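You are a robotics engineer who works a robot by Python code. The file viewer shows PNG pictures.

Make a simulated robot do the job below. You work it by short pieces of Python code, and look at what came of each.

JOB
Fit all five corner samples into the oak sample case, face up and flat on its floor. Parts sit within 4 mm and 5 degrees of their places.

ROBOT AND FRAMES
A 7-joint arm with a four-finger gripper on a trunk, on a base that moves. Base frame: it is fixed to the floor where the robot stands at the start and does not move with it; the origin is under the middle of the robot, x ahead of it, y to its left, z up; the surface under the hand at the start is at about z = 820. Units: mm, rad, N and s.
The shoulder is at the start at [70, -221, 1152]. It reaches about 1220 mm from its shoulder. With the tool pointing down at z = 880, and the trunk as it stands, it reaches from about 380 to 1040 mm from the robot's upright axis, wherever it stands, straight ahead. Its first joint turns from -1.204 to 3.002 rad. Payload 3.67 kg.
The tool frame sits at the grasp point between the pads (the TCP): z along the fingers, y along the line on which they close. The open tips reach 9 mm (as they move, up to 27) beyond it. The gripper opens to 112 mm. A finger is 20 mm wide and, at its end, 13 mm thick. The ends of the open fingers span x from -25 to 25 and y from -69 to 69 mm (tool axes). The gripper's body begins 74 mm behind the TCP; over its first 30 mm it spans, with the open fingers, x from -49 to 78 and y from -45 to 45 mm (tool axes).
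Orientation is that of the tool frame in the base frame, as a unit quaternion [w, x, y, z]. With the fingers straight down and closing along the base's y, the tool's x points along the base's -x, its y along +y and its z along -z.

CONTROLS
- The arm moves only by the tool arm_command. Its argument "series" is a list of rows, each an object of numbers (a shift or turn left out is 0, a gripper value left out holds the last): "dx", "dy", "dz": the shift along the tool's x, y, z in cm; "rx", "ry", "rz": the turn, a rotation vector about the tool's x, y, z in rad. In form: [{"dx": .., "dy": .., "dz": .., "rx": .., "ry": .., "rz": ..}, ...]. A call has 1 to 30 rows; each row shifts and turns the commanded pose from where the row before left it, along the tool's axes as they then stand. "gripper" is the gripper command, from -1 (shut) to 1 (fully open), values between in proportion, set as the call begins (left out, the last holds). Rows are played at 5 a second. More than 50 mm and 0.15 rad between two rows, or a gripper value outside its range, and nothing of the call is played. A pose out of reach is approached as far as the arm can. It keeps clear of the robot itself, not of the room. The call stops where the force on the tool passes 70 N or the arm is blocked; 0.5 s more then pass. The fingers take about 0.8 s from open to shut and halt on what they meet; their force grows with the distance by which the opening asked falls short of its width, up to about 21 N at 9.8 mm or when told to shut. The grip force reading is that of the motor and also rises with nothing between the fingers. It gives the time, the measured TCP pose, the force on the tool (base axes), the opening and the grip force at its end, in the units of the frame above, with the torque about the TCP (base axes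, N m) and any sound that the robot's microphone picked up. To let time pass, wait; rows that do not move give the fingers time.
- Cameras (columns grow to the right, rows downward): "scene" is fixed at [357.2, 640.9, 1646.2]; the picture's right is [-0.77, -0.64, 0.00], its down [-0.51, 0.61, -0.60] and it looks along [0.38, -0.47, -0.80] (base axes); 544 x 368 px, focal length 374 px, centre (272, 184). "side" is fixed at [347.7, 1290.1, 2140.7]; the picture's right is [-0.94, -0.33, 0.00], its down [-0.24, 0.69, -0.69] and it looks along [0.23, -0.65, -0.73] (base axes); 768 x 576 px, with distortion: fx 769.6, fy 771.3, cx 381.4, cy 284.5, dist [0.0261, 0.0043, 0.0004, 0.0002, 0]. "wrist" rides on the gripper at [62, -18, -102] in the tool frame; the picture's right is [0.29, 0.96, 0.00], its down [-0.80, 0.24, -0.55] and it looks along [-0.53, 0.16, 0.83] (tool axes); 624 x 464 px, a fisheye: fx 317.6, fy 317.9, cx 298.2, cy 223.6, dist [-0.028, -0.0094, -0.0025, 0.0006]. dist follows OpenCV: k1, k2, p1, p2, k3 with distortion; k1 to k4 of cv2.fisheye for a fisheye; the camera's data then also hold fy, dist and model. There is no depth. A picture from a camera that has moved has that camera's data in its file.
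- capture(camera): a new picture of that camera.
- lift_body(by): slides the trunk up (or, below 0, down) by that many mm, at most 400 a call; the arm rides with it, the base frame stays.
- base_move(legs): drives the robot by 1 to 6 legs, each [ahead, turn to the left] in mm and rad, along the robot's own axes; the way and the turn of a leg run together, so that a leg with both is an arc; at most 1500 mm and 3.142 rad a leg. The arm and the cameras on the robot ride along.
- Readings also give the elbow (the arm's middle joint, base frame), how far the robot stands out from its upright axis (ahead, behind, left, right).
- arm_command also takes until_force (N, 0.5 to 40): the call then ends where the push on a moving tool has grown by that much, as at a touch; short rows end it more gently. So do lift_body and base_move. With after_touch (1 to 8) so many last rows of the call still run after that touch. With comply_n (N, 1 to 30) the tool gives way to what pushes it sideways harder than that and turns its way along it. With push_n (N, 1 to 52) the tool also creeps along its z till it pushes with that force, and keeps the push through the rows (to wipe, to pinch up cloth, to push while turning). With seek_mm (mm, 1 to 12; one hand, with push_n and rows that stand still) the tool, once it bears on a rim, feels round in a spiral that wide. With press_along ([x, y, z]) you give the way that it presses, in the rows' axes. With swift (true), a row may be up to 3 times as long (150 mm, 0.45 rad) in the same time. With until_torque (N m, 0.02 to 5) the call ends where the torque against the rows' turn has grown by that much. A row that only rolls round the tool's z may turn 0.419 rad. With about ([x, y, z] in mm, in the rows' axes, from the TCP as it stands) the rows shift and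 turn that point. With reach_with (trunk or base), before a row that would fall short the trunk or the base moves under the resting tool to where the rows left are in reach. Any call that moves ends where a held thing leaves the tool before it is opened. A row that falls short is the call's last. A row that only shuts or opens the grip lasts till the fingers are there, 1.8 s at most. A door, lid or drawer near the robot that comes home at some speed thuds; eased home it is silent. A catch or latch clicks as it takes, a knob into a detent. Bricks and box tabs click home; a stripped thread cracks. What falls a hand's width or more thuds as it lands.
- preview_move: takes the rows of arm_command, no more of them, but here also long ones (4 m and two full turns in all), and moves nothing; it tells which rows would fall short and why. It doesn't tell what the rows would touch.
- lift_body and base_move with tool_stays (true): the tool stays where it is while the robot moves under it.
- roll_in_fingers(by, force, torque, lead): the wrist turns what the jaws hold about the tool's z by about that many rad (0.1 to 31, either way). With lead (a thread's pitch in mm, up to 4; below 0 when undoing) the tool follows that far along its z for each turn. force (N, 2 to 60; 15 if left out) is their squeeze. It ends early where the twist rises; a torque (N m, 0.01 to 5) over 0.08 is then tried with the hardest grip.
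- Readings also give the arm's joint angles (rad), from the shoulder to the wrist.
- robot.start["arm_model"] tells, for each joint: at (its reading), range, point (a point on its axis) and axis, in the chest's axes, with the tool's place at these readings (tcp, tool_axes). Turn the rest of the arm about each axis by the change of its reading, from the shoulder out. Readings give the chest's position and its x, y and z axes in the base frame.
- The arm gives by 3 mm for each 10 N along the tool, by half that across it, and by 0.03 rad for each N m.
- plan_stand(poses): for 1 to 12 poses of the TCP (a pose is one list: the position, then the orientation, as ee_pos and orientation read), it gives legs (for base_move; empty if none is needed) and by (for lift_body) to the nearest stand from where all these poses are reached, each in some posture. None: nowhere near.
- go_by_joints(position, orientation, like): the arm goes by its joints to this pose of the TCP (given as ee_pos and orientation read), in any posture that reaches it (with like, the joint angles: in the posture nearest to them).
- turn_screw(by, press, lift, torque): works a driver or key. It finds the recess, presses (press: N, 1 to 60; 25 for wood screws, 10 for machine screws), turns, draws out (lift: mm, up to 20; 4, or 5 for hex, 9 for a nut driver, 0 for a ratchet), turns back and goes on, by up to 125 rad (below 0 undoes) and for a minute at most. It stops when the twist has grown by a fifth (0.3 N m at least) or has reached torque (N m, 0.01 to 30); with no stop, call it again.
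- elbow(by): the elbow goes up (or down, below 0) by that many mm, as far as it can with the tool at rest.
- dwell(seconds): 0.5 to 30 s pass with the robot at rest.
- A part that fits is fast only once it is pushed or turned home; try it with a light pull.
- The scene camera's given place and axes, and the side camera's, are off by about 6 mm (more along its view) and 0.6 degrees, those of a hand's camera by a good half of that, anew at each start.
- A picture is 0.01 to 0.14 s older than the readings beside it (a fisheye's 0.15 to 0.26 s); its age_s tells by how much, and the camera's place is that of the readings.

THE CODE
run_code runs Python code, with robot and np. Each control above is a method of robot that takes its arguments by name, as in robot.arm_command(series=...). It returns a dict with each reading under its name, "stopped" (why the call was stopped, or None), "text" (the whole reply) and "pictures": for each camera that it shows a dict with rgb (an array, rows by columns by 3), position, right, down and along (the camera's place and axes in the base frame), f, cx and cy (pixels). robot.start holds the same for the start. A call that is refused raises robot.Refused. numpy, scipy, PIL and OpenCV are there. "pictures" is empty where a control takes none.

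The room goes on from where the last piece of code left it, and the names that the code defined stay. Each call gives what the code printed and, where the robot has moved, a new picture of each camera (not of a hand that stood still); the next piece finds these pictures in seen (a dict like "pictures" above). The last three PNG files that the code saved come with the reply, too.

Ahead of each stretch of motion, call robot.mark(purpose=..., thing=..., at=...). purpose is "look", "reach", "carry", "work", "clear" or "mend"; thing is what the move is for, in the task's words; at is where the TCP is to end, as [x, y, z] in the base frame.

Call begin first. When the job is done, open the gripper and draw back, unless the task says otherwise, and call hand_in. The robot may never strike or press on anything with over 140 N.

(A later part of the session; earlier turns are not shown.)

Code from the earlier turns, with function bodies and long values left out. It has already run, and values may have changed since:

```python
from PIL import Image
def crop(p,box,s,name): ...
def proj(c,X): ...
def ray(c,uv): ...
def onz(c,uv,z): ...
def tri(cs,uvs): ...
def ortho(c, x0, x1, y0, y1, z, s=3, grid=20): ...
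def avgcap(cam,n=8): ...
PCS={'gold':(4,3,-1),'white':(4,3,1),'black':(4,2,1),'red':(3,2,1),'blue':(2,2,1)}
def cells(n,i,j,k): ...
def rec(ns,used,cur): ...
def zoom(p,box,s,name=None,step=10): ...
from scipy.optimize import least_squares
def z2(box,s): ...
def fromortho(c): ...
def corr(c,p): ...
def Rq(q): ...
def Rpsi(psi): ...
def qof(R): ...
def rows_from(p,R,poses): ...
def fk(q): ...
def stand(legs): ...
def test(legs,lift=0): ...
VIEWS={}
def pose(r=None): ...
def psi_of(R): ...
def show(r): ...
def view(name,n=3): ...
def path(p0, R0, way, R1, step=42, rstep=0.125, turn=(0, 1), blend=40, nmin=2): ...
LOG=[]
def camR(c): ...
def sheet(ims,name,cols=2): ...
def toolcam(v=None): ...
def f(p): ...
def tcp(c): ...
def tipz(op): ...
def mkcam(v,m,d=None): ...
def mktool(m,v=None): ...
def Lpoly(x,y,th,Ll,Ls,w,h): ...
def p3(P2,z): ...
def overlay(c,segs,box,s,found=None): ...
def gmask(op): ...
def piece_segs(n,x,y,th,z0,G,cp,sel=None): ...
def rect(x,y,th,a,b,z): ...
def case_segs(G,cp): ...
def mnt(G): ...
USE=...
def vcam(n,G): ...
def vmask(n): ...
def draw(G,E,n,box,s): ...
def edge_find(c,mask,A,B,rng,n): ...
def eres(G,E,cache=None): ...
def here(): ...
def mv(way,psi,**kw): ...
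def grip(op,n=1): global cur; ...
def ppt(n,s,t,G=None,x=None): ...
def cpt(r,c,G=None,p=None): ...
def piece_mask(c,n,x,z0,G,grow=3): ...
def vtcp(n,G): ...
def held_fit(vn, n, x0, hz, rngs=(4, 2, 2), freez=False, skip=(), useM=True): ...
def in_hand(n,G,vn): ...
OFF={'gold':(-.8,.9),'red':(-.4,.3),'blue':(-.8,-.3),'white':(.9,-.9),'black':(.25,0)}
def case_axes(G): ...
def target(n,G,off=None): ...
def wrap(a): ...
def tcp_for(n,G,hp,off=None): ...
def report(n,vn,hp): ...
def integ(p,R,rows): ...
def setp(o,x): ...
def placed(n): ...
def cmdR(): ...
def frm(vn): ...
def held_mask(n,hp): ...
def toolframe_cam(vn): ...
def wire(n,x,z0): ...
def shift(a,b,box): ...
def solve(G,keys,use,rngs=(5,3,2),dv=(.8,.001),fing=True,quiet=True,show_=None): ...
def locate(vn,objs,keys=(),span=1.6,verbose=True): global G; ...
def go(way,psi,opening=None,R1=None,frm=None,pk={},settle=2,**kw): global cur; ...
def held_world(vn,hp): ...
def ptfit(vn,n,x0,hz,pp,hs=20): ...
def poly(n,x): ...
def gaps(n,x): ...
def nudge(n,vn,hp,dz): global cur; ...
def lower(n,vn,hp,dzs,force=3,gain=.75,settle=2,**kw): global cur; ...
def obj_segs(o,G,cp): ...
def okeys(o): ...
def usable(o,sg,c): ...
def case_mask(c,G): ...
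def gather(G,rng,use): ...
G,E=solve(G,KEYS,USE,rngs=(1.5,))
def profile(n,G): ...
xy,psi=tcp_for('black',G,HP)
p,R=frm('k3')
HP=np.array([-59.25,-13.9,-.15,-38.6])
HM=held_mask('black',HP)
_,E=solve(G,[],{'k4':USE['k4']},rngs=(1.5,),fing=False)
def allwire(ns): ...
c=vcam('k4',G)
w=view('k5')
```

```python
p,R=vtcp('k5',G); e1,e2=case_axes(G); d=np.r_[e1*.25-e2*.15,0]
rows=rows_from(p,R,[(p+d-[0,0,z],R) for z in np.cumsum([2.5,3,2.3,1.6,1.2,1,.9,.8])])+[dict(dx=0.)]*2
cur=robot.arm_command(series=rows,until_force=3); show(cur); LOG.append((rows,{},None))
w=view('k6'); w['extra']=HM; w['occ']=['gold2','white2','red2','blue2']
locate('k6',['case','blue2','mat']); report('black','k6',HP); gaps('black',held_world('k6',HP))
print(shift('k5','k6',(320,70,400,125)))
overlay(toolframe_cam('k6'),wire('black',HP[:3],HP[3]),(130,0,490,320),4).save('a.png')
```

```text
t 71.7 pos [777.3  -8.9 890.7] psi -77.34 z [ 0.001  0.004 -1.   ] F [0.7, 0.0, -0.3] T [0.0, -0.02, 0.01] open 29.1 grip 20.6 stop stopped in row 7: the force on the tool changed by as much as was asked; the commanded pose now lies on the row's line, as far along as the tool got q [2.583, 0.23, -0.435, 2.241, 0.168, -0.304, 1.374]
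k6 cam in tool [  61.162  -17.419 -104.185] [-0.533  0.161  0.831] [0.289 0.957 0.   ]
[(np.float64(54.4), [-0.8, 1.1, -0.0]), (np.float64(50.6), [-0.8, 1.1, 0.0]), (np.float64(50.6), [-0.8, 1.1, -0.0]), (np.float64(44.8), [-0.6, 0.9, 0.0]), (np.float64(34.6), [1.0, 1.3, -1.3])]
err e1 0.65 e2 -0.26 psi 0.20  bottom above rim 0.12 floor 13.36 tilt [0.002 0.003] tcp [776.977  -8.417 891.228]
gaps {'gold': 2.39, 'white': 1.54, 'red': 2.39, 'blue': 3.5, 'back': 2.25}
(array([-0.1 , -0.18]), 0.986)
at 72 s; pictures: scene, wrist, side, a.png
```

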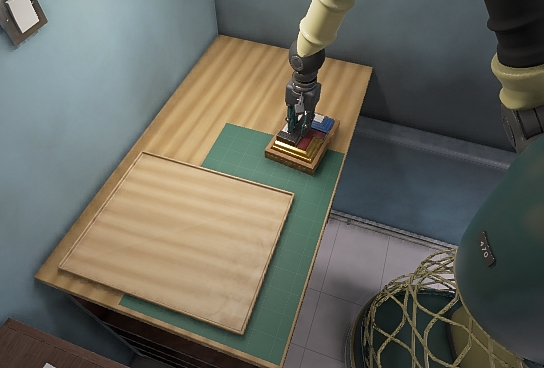

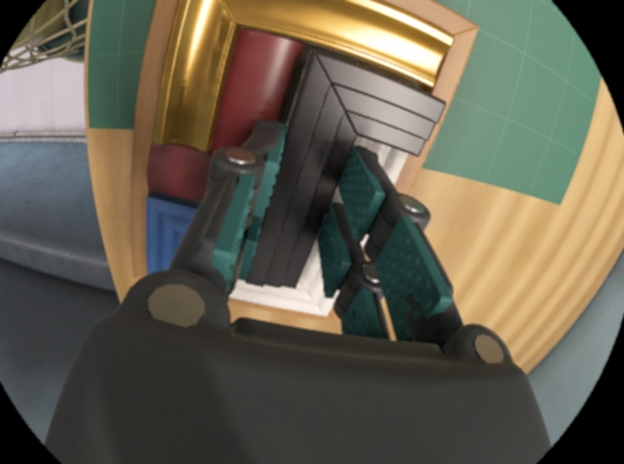

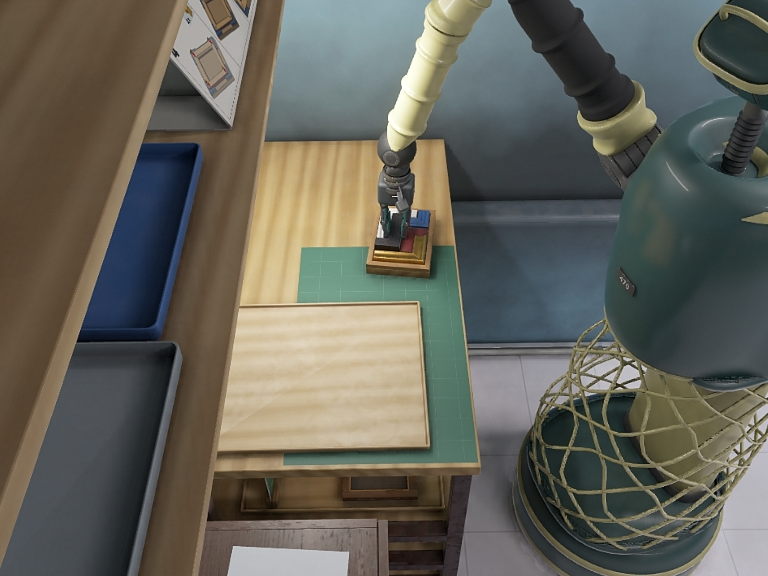

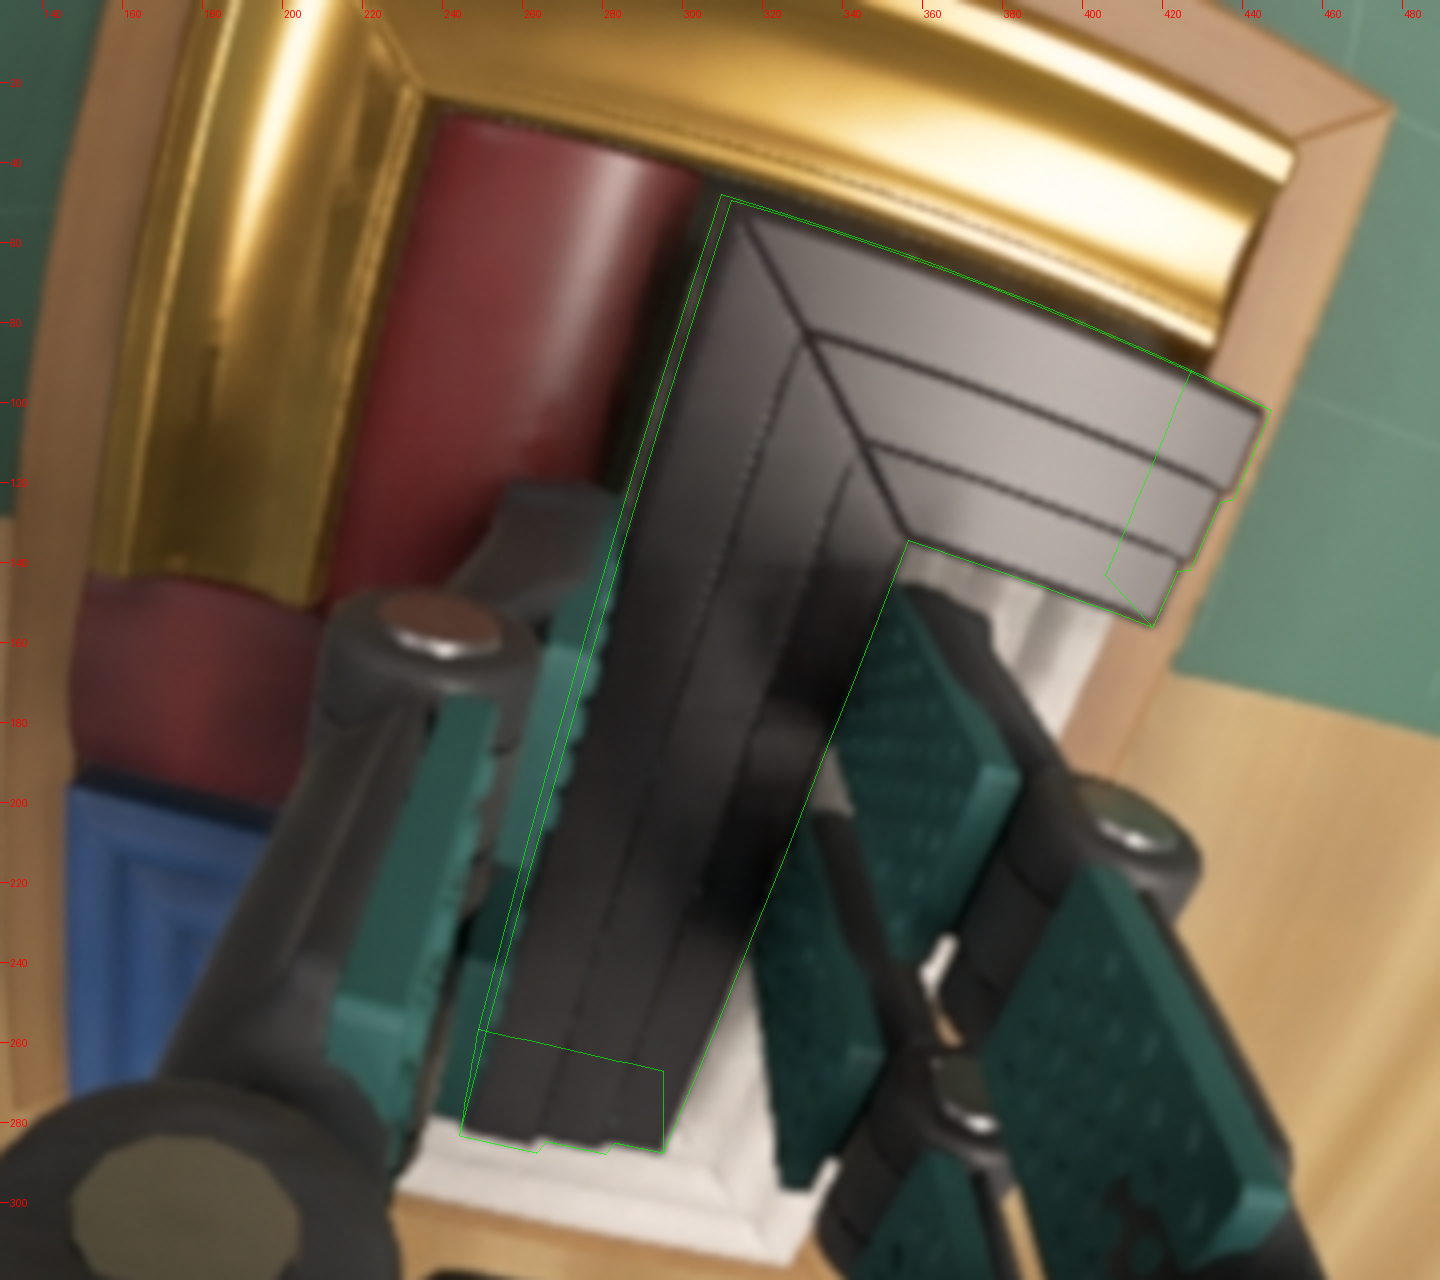

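```python
setp('black2',held_world('k6',HP))
robot.mark(purpose='clear',thing='black corner sample',at=[740,-5,1010])
grip(38,3); print(cur['text'][-300:]); w=view('k7'); w['occ']=['gold2','white2','red2','blue2','black2']
locate('k7',['case','blue2','mat']); p,R=vtcp('k7',G); hz=G['zf']-p[2]; print(hz)
hp,c,sg,fd=held_fit('k7','black',HP[:3],hz,rngs=(3,2,2),freez=True)
overlay(vcam('k7',G),allwire(['gold','white','red','black']),(130,0,490,320),4).save('a.png')
```

```text
t 72.7 pos [777.3  -8.2 891.5] psi -77.34 z [ 0.001  0.004 -1.   ] F [0.6, 1.1, -0.2] T [-0.02, -0.02, 0.01] open 38.2 grip 0.1 stop None q [2.581, 0.23, -0.433, 2.241, 0.169, -0.304, 1.374]
 a turn about the tool's z of: [2.618, -5.585]
trunk travel left (down, up): [-600.0, 240.0]
robot x, y, heading: [90.3, 31.1, 0.673]
stands out: [581.0, 280.0, 300.0, 523.0]
chest position: [91.7, 30.5, 1150.8]
chest axes: [[0.784, 0.6208, -0.0002], [-0.6208, 0.784, 0.0004], [0.0004, -0.0002, 1.0]]
k7 cam in tool [  61.945  -18.165 -104.384] [-0.531  0.161  0.832] [ 0.288  0.958 -0.001]
[(np.float64(58.3), [-0.0, 0.2, -1.0]), (np.float64(58.2), [-0.0, 0.2, -1.0]), (np.float64(57.1), [-0.0, 0.2, -1.0]), (np.float64(56.9), [-0.0, 0.2, -1.1]), (np.float64(51.0), [-0.1, 0.2, -1.0])]
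-51.817594195852166
held black [-58.97 -14.87   0.97 -48.98] {'liT': -0.09, 'leT': -0.06, 'soT': -0.42, 'siT': 0.46, 'seT': 0.42}
at 73 s; pictures: scene, wrist, side, a.png
```

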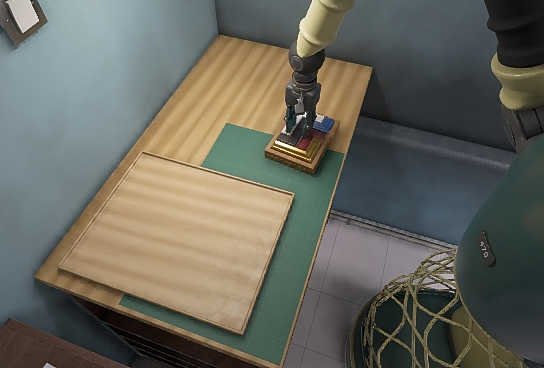

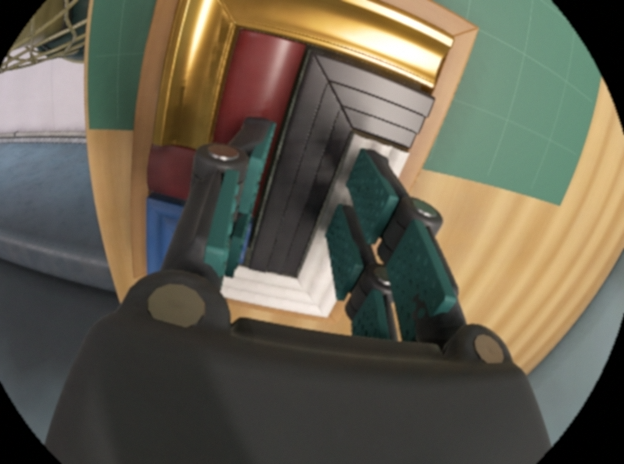

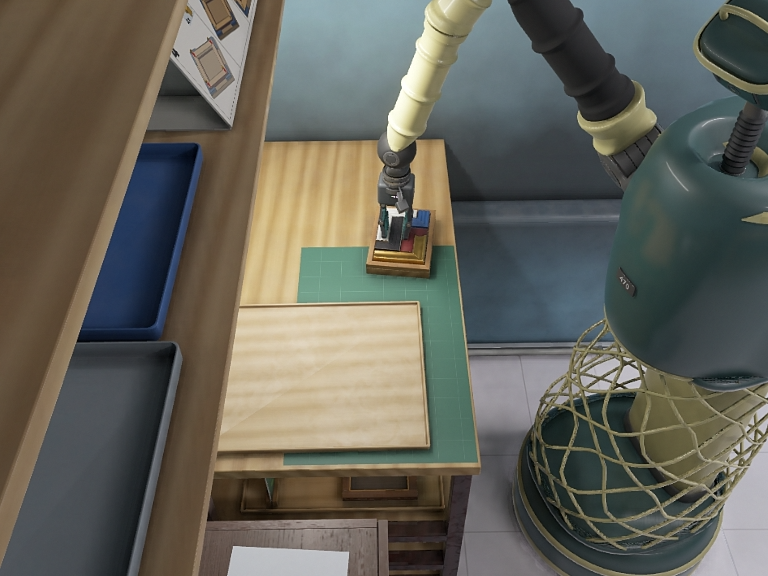

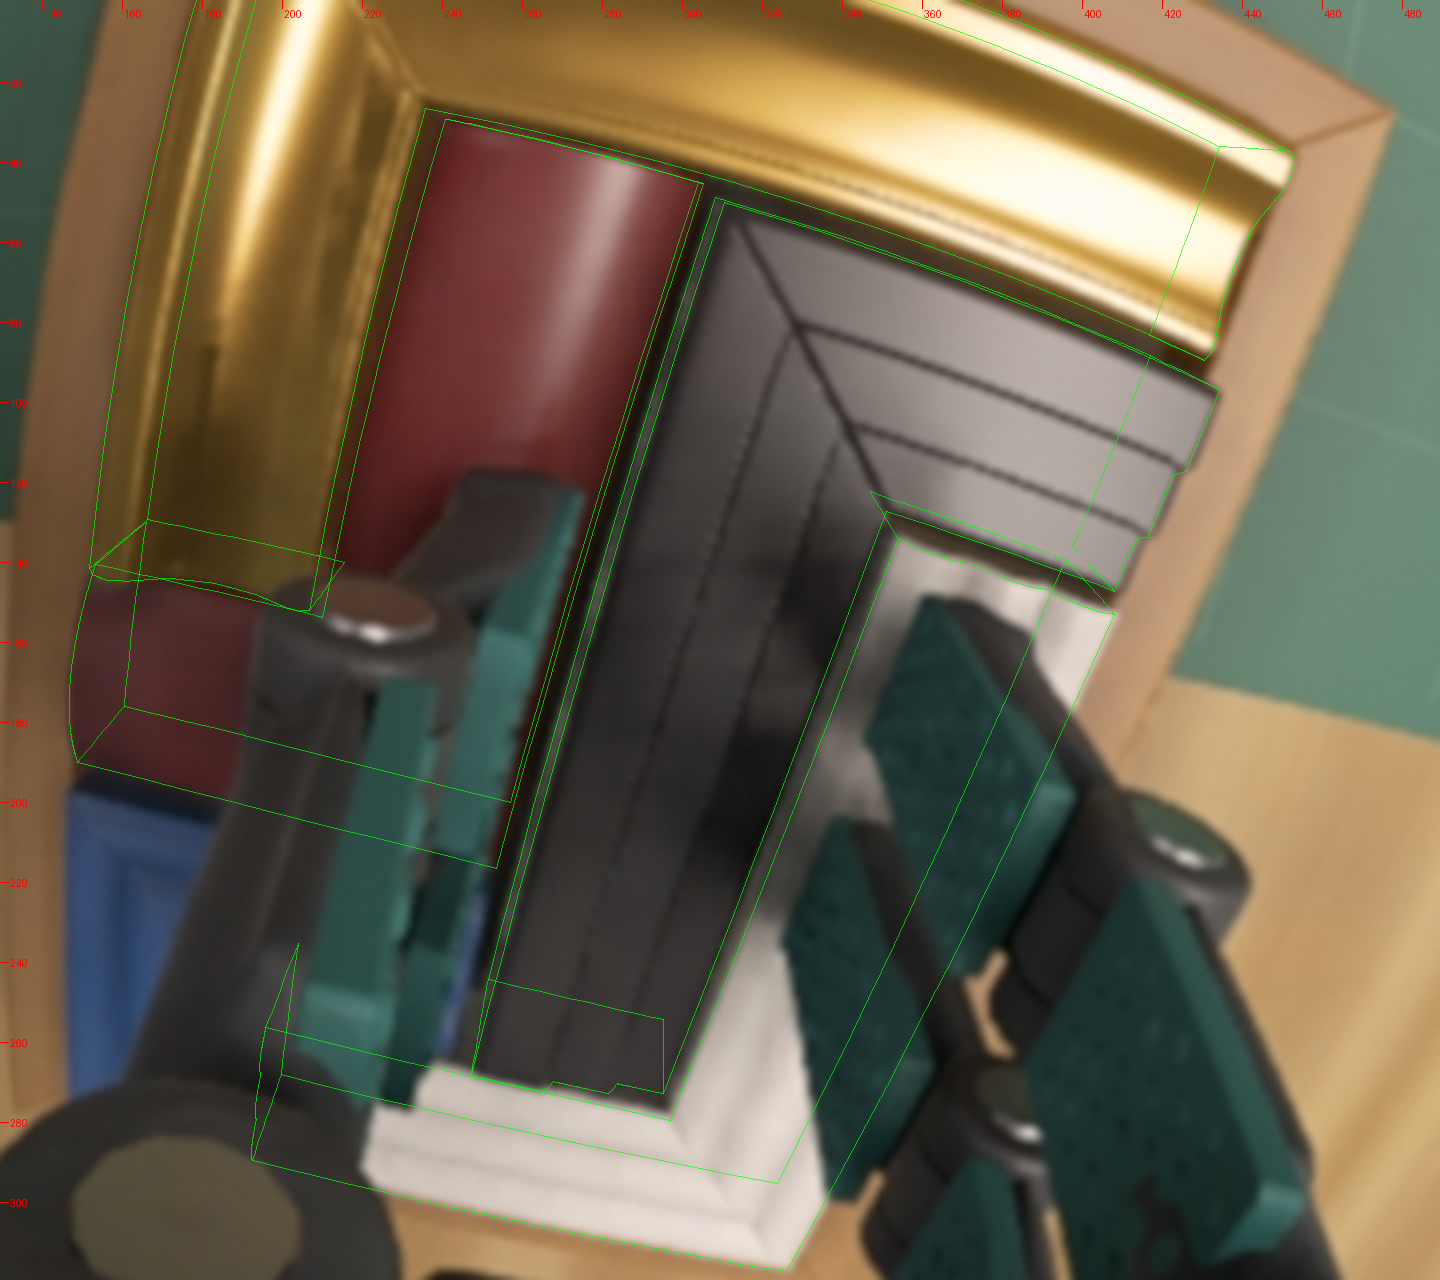

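```python
p,R=frm('k7')
robot.mark(purpose='clear',thing='oak sample case',at=[752,30,1030])
go([[p[0],p[1],950],[752,30,1030]],-77.4,frm=(p,R),opening=112,pk=dict(blend=40))
w=view('f1',4); w['occ']=['gold2','white2','red2','blue2','black2']
locate('f1',['case','mat'])
c=vcam('f1',G)
sheet([zoom(w,(215,0,395,225),4,step=20),overlay(c,allwire(['gold','white','red','black','blue']),(215,0,395,225),4)],'a.png')
S1=avgcap('scene',4);D1=avgcap('side',4)
sheet([zoom(S1,(255,95,350,185),8),zoom(D1,(355,195,450,285),8)],'b.png')
```

```text
t 74.3 pos [ 752.4   27.7 1030.9] psi -77.34 z [-0.001  0.006 -1.   ] F [-0.1, -0.6, 0.4] T [-0.02, 0.02, -0.03] open 112.2 grip 0.0 stop None q [2.819, 0.038, -0.436, 2.258, 0.194, -0.579, 1.429]
f1 cam in tool [  62.528  -18.405 -101.662] [-0.531  0.161  0.832] [ 0.288  0.958 -0.001]
[(np.float64(85.8), [0.4, -0.4, 1.1]), (np.float64(85.8), [0.4, -0.4, 1.1]), (np.float64(85.3), [0.4, -0.4, 1.1]), (np.float64(84.1), [0.4, -0.4, 1.1]), (np.float64(84.0), [0.4, -0.4, 1.1])]
at 74 s; pictures: scene, wrist, side, a.png, b.png
```

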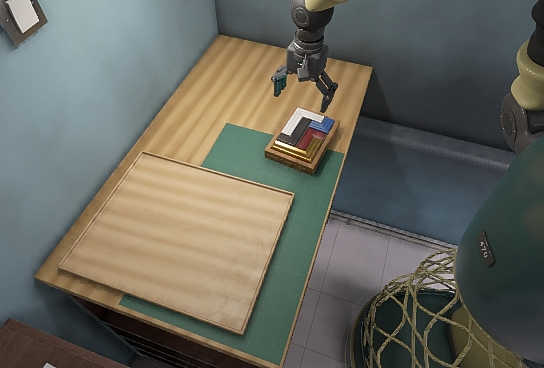

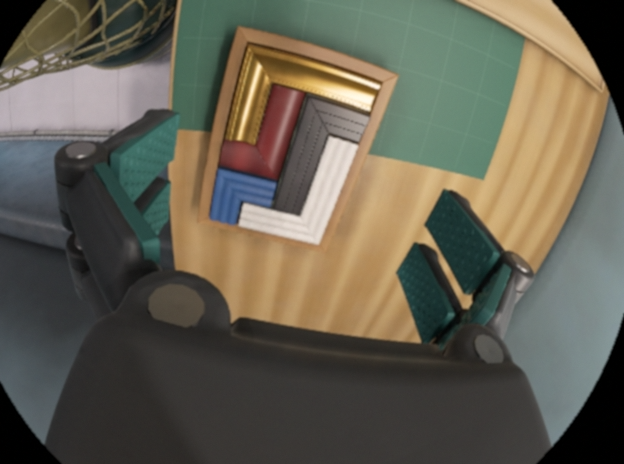

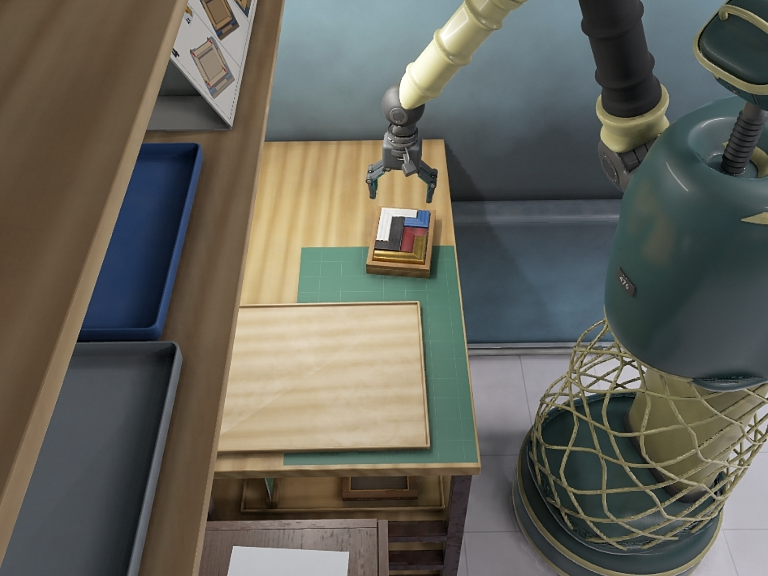

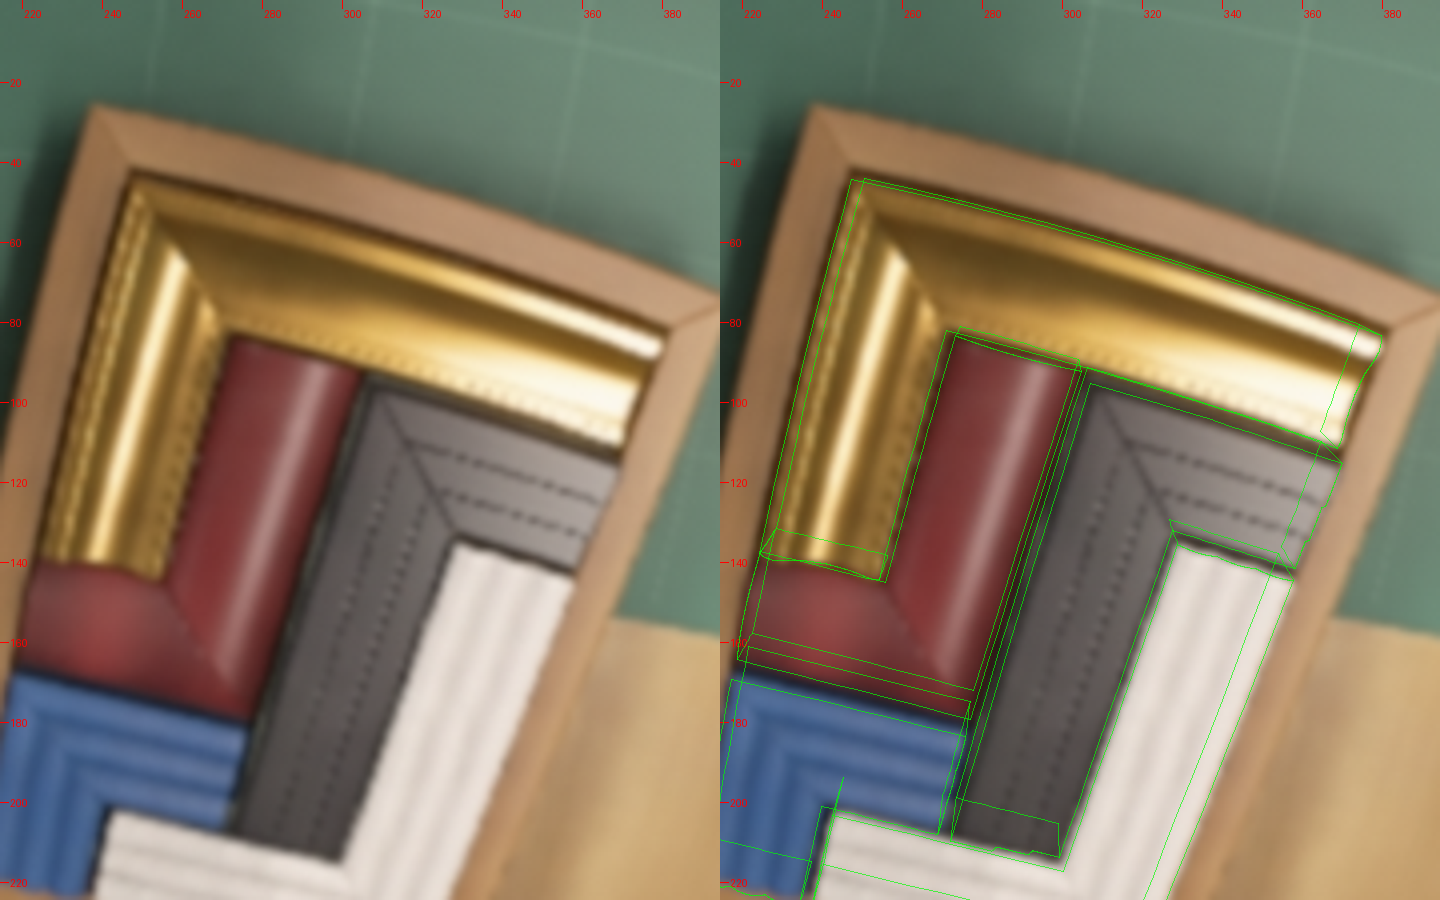

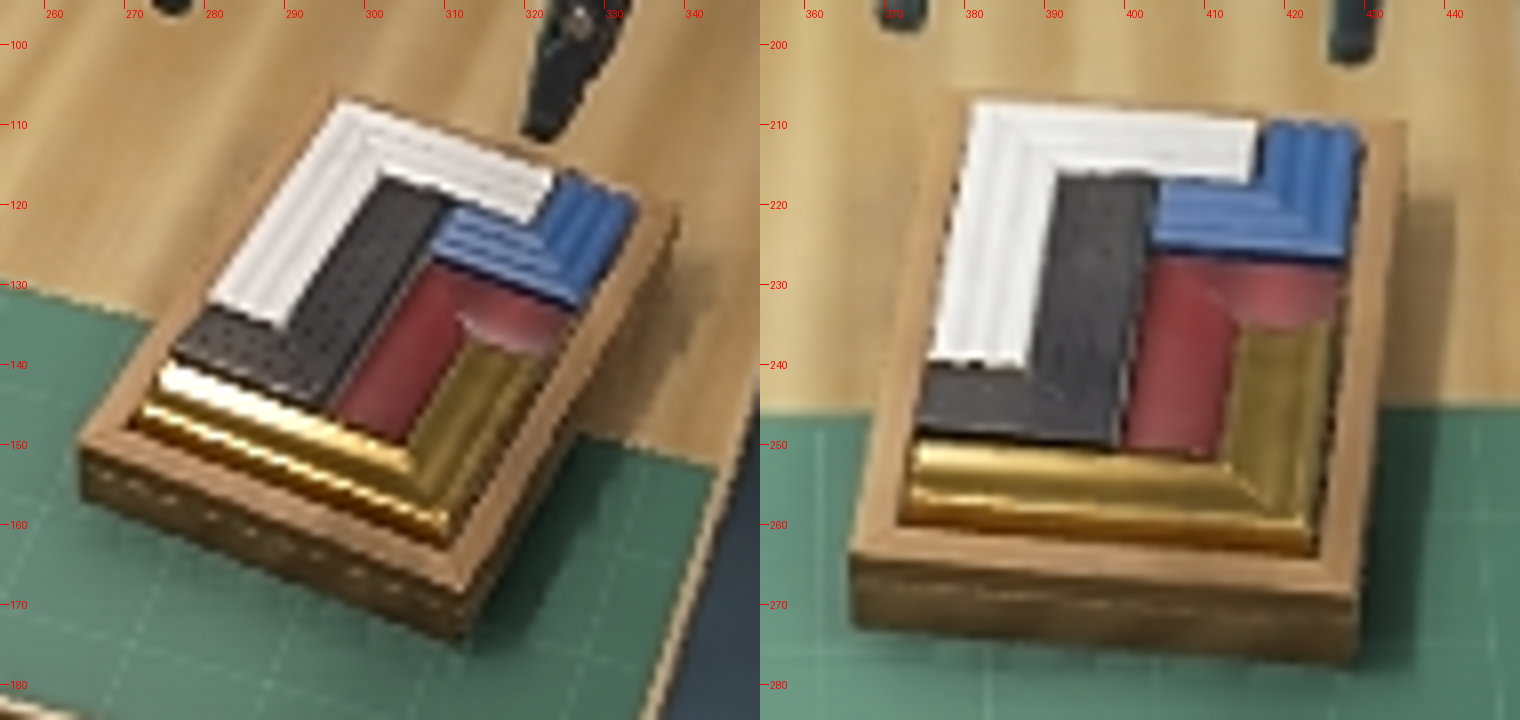

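```python
zz=z2((130,0),4); c6,c7=vcam('k6',G),vcam('k7',G); zb=vtcp('k6',G)[0][2]+HP[3]; H=G['H']
ft=[((806,330),(797,323),H-1.3),((866,441),(851,425),H-3.8),((1263,412),(1220,395),H),((460,1130),(473,1070),H),((1155,622),(1117,592),H-5.1)]
X=np.array([onz(c6,np.array(zz(*a)),zb+z) for a,b,z in ft]); U=np.array([zz(*b) for a,b,z in ft])
o=least_squares(lambda d:(proj(c7,X+d)-U).ravel(),[0,0,-12.]); print('moved',o.x.round(1),'needed',round(G['zf']-zb,1),o.fun.round(1))
for n in PCS: placed(n)
```

```text
moved [  0.6  -0.1 -13. ] needed -13.4 [-0.3  0.1  0.  -0.2 -0.9  0.1  0.4  0.5  0.8 -0.4]
gold off e1 [-0.6 -0.6 -0.4 -0.4 -0.2 -0.2] e2 [-0.3  0.2  0.2 -0.1 -0.1 -0.3] ang 0.25
white off e1 [1.  0.6 0.6 0.9 0.9 1. ] e2 [-0.6 -0.6 -0.7 -0.7 -0.9 -0.9] ang 0.20
black off e1 [0.7 1.1 1.1 0.8 0.8 0.7] e2 [-0.6 -0.6 -0.5 -0.5 -0.4 -0.4] ang 0.20
red off e1 [-0.6  0.1  0.1 -0.4 -0.4 -0.6] e2 [0.7 0.7 0.9 0.9 1.1 1.1] ang -0.44
blue off e1 [-0.7 -0.6 -0.6 -0.7 -0.7 -0.7] e2 [-1.  -1.  -0.9 -0.9 -0.8 -0.8] ang 0.12
at 74 s; pictures: none, as the robot has not moved
```

Request:
hand_in()

```text
Handed in.
```

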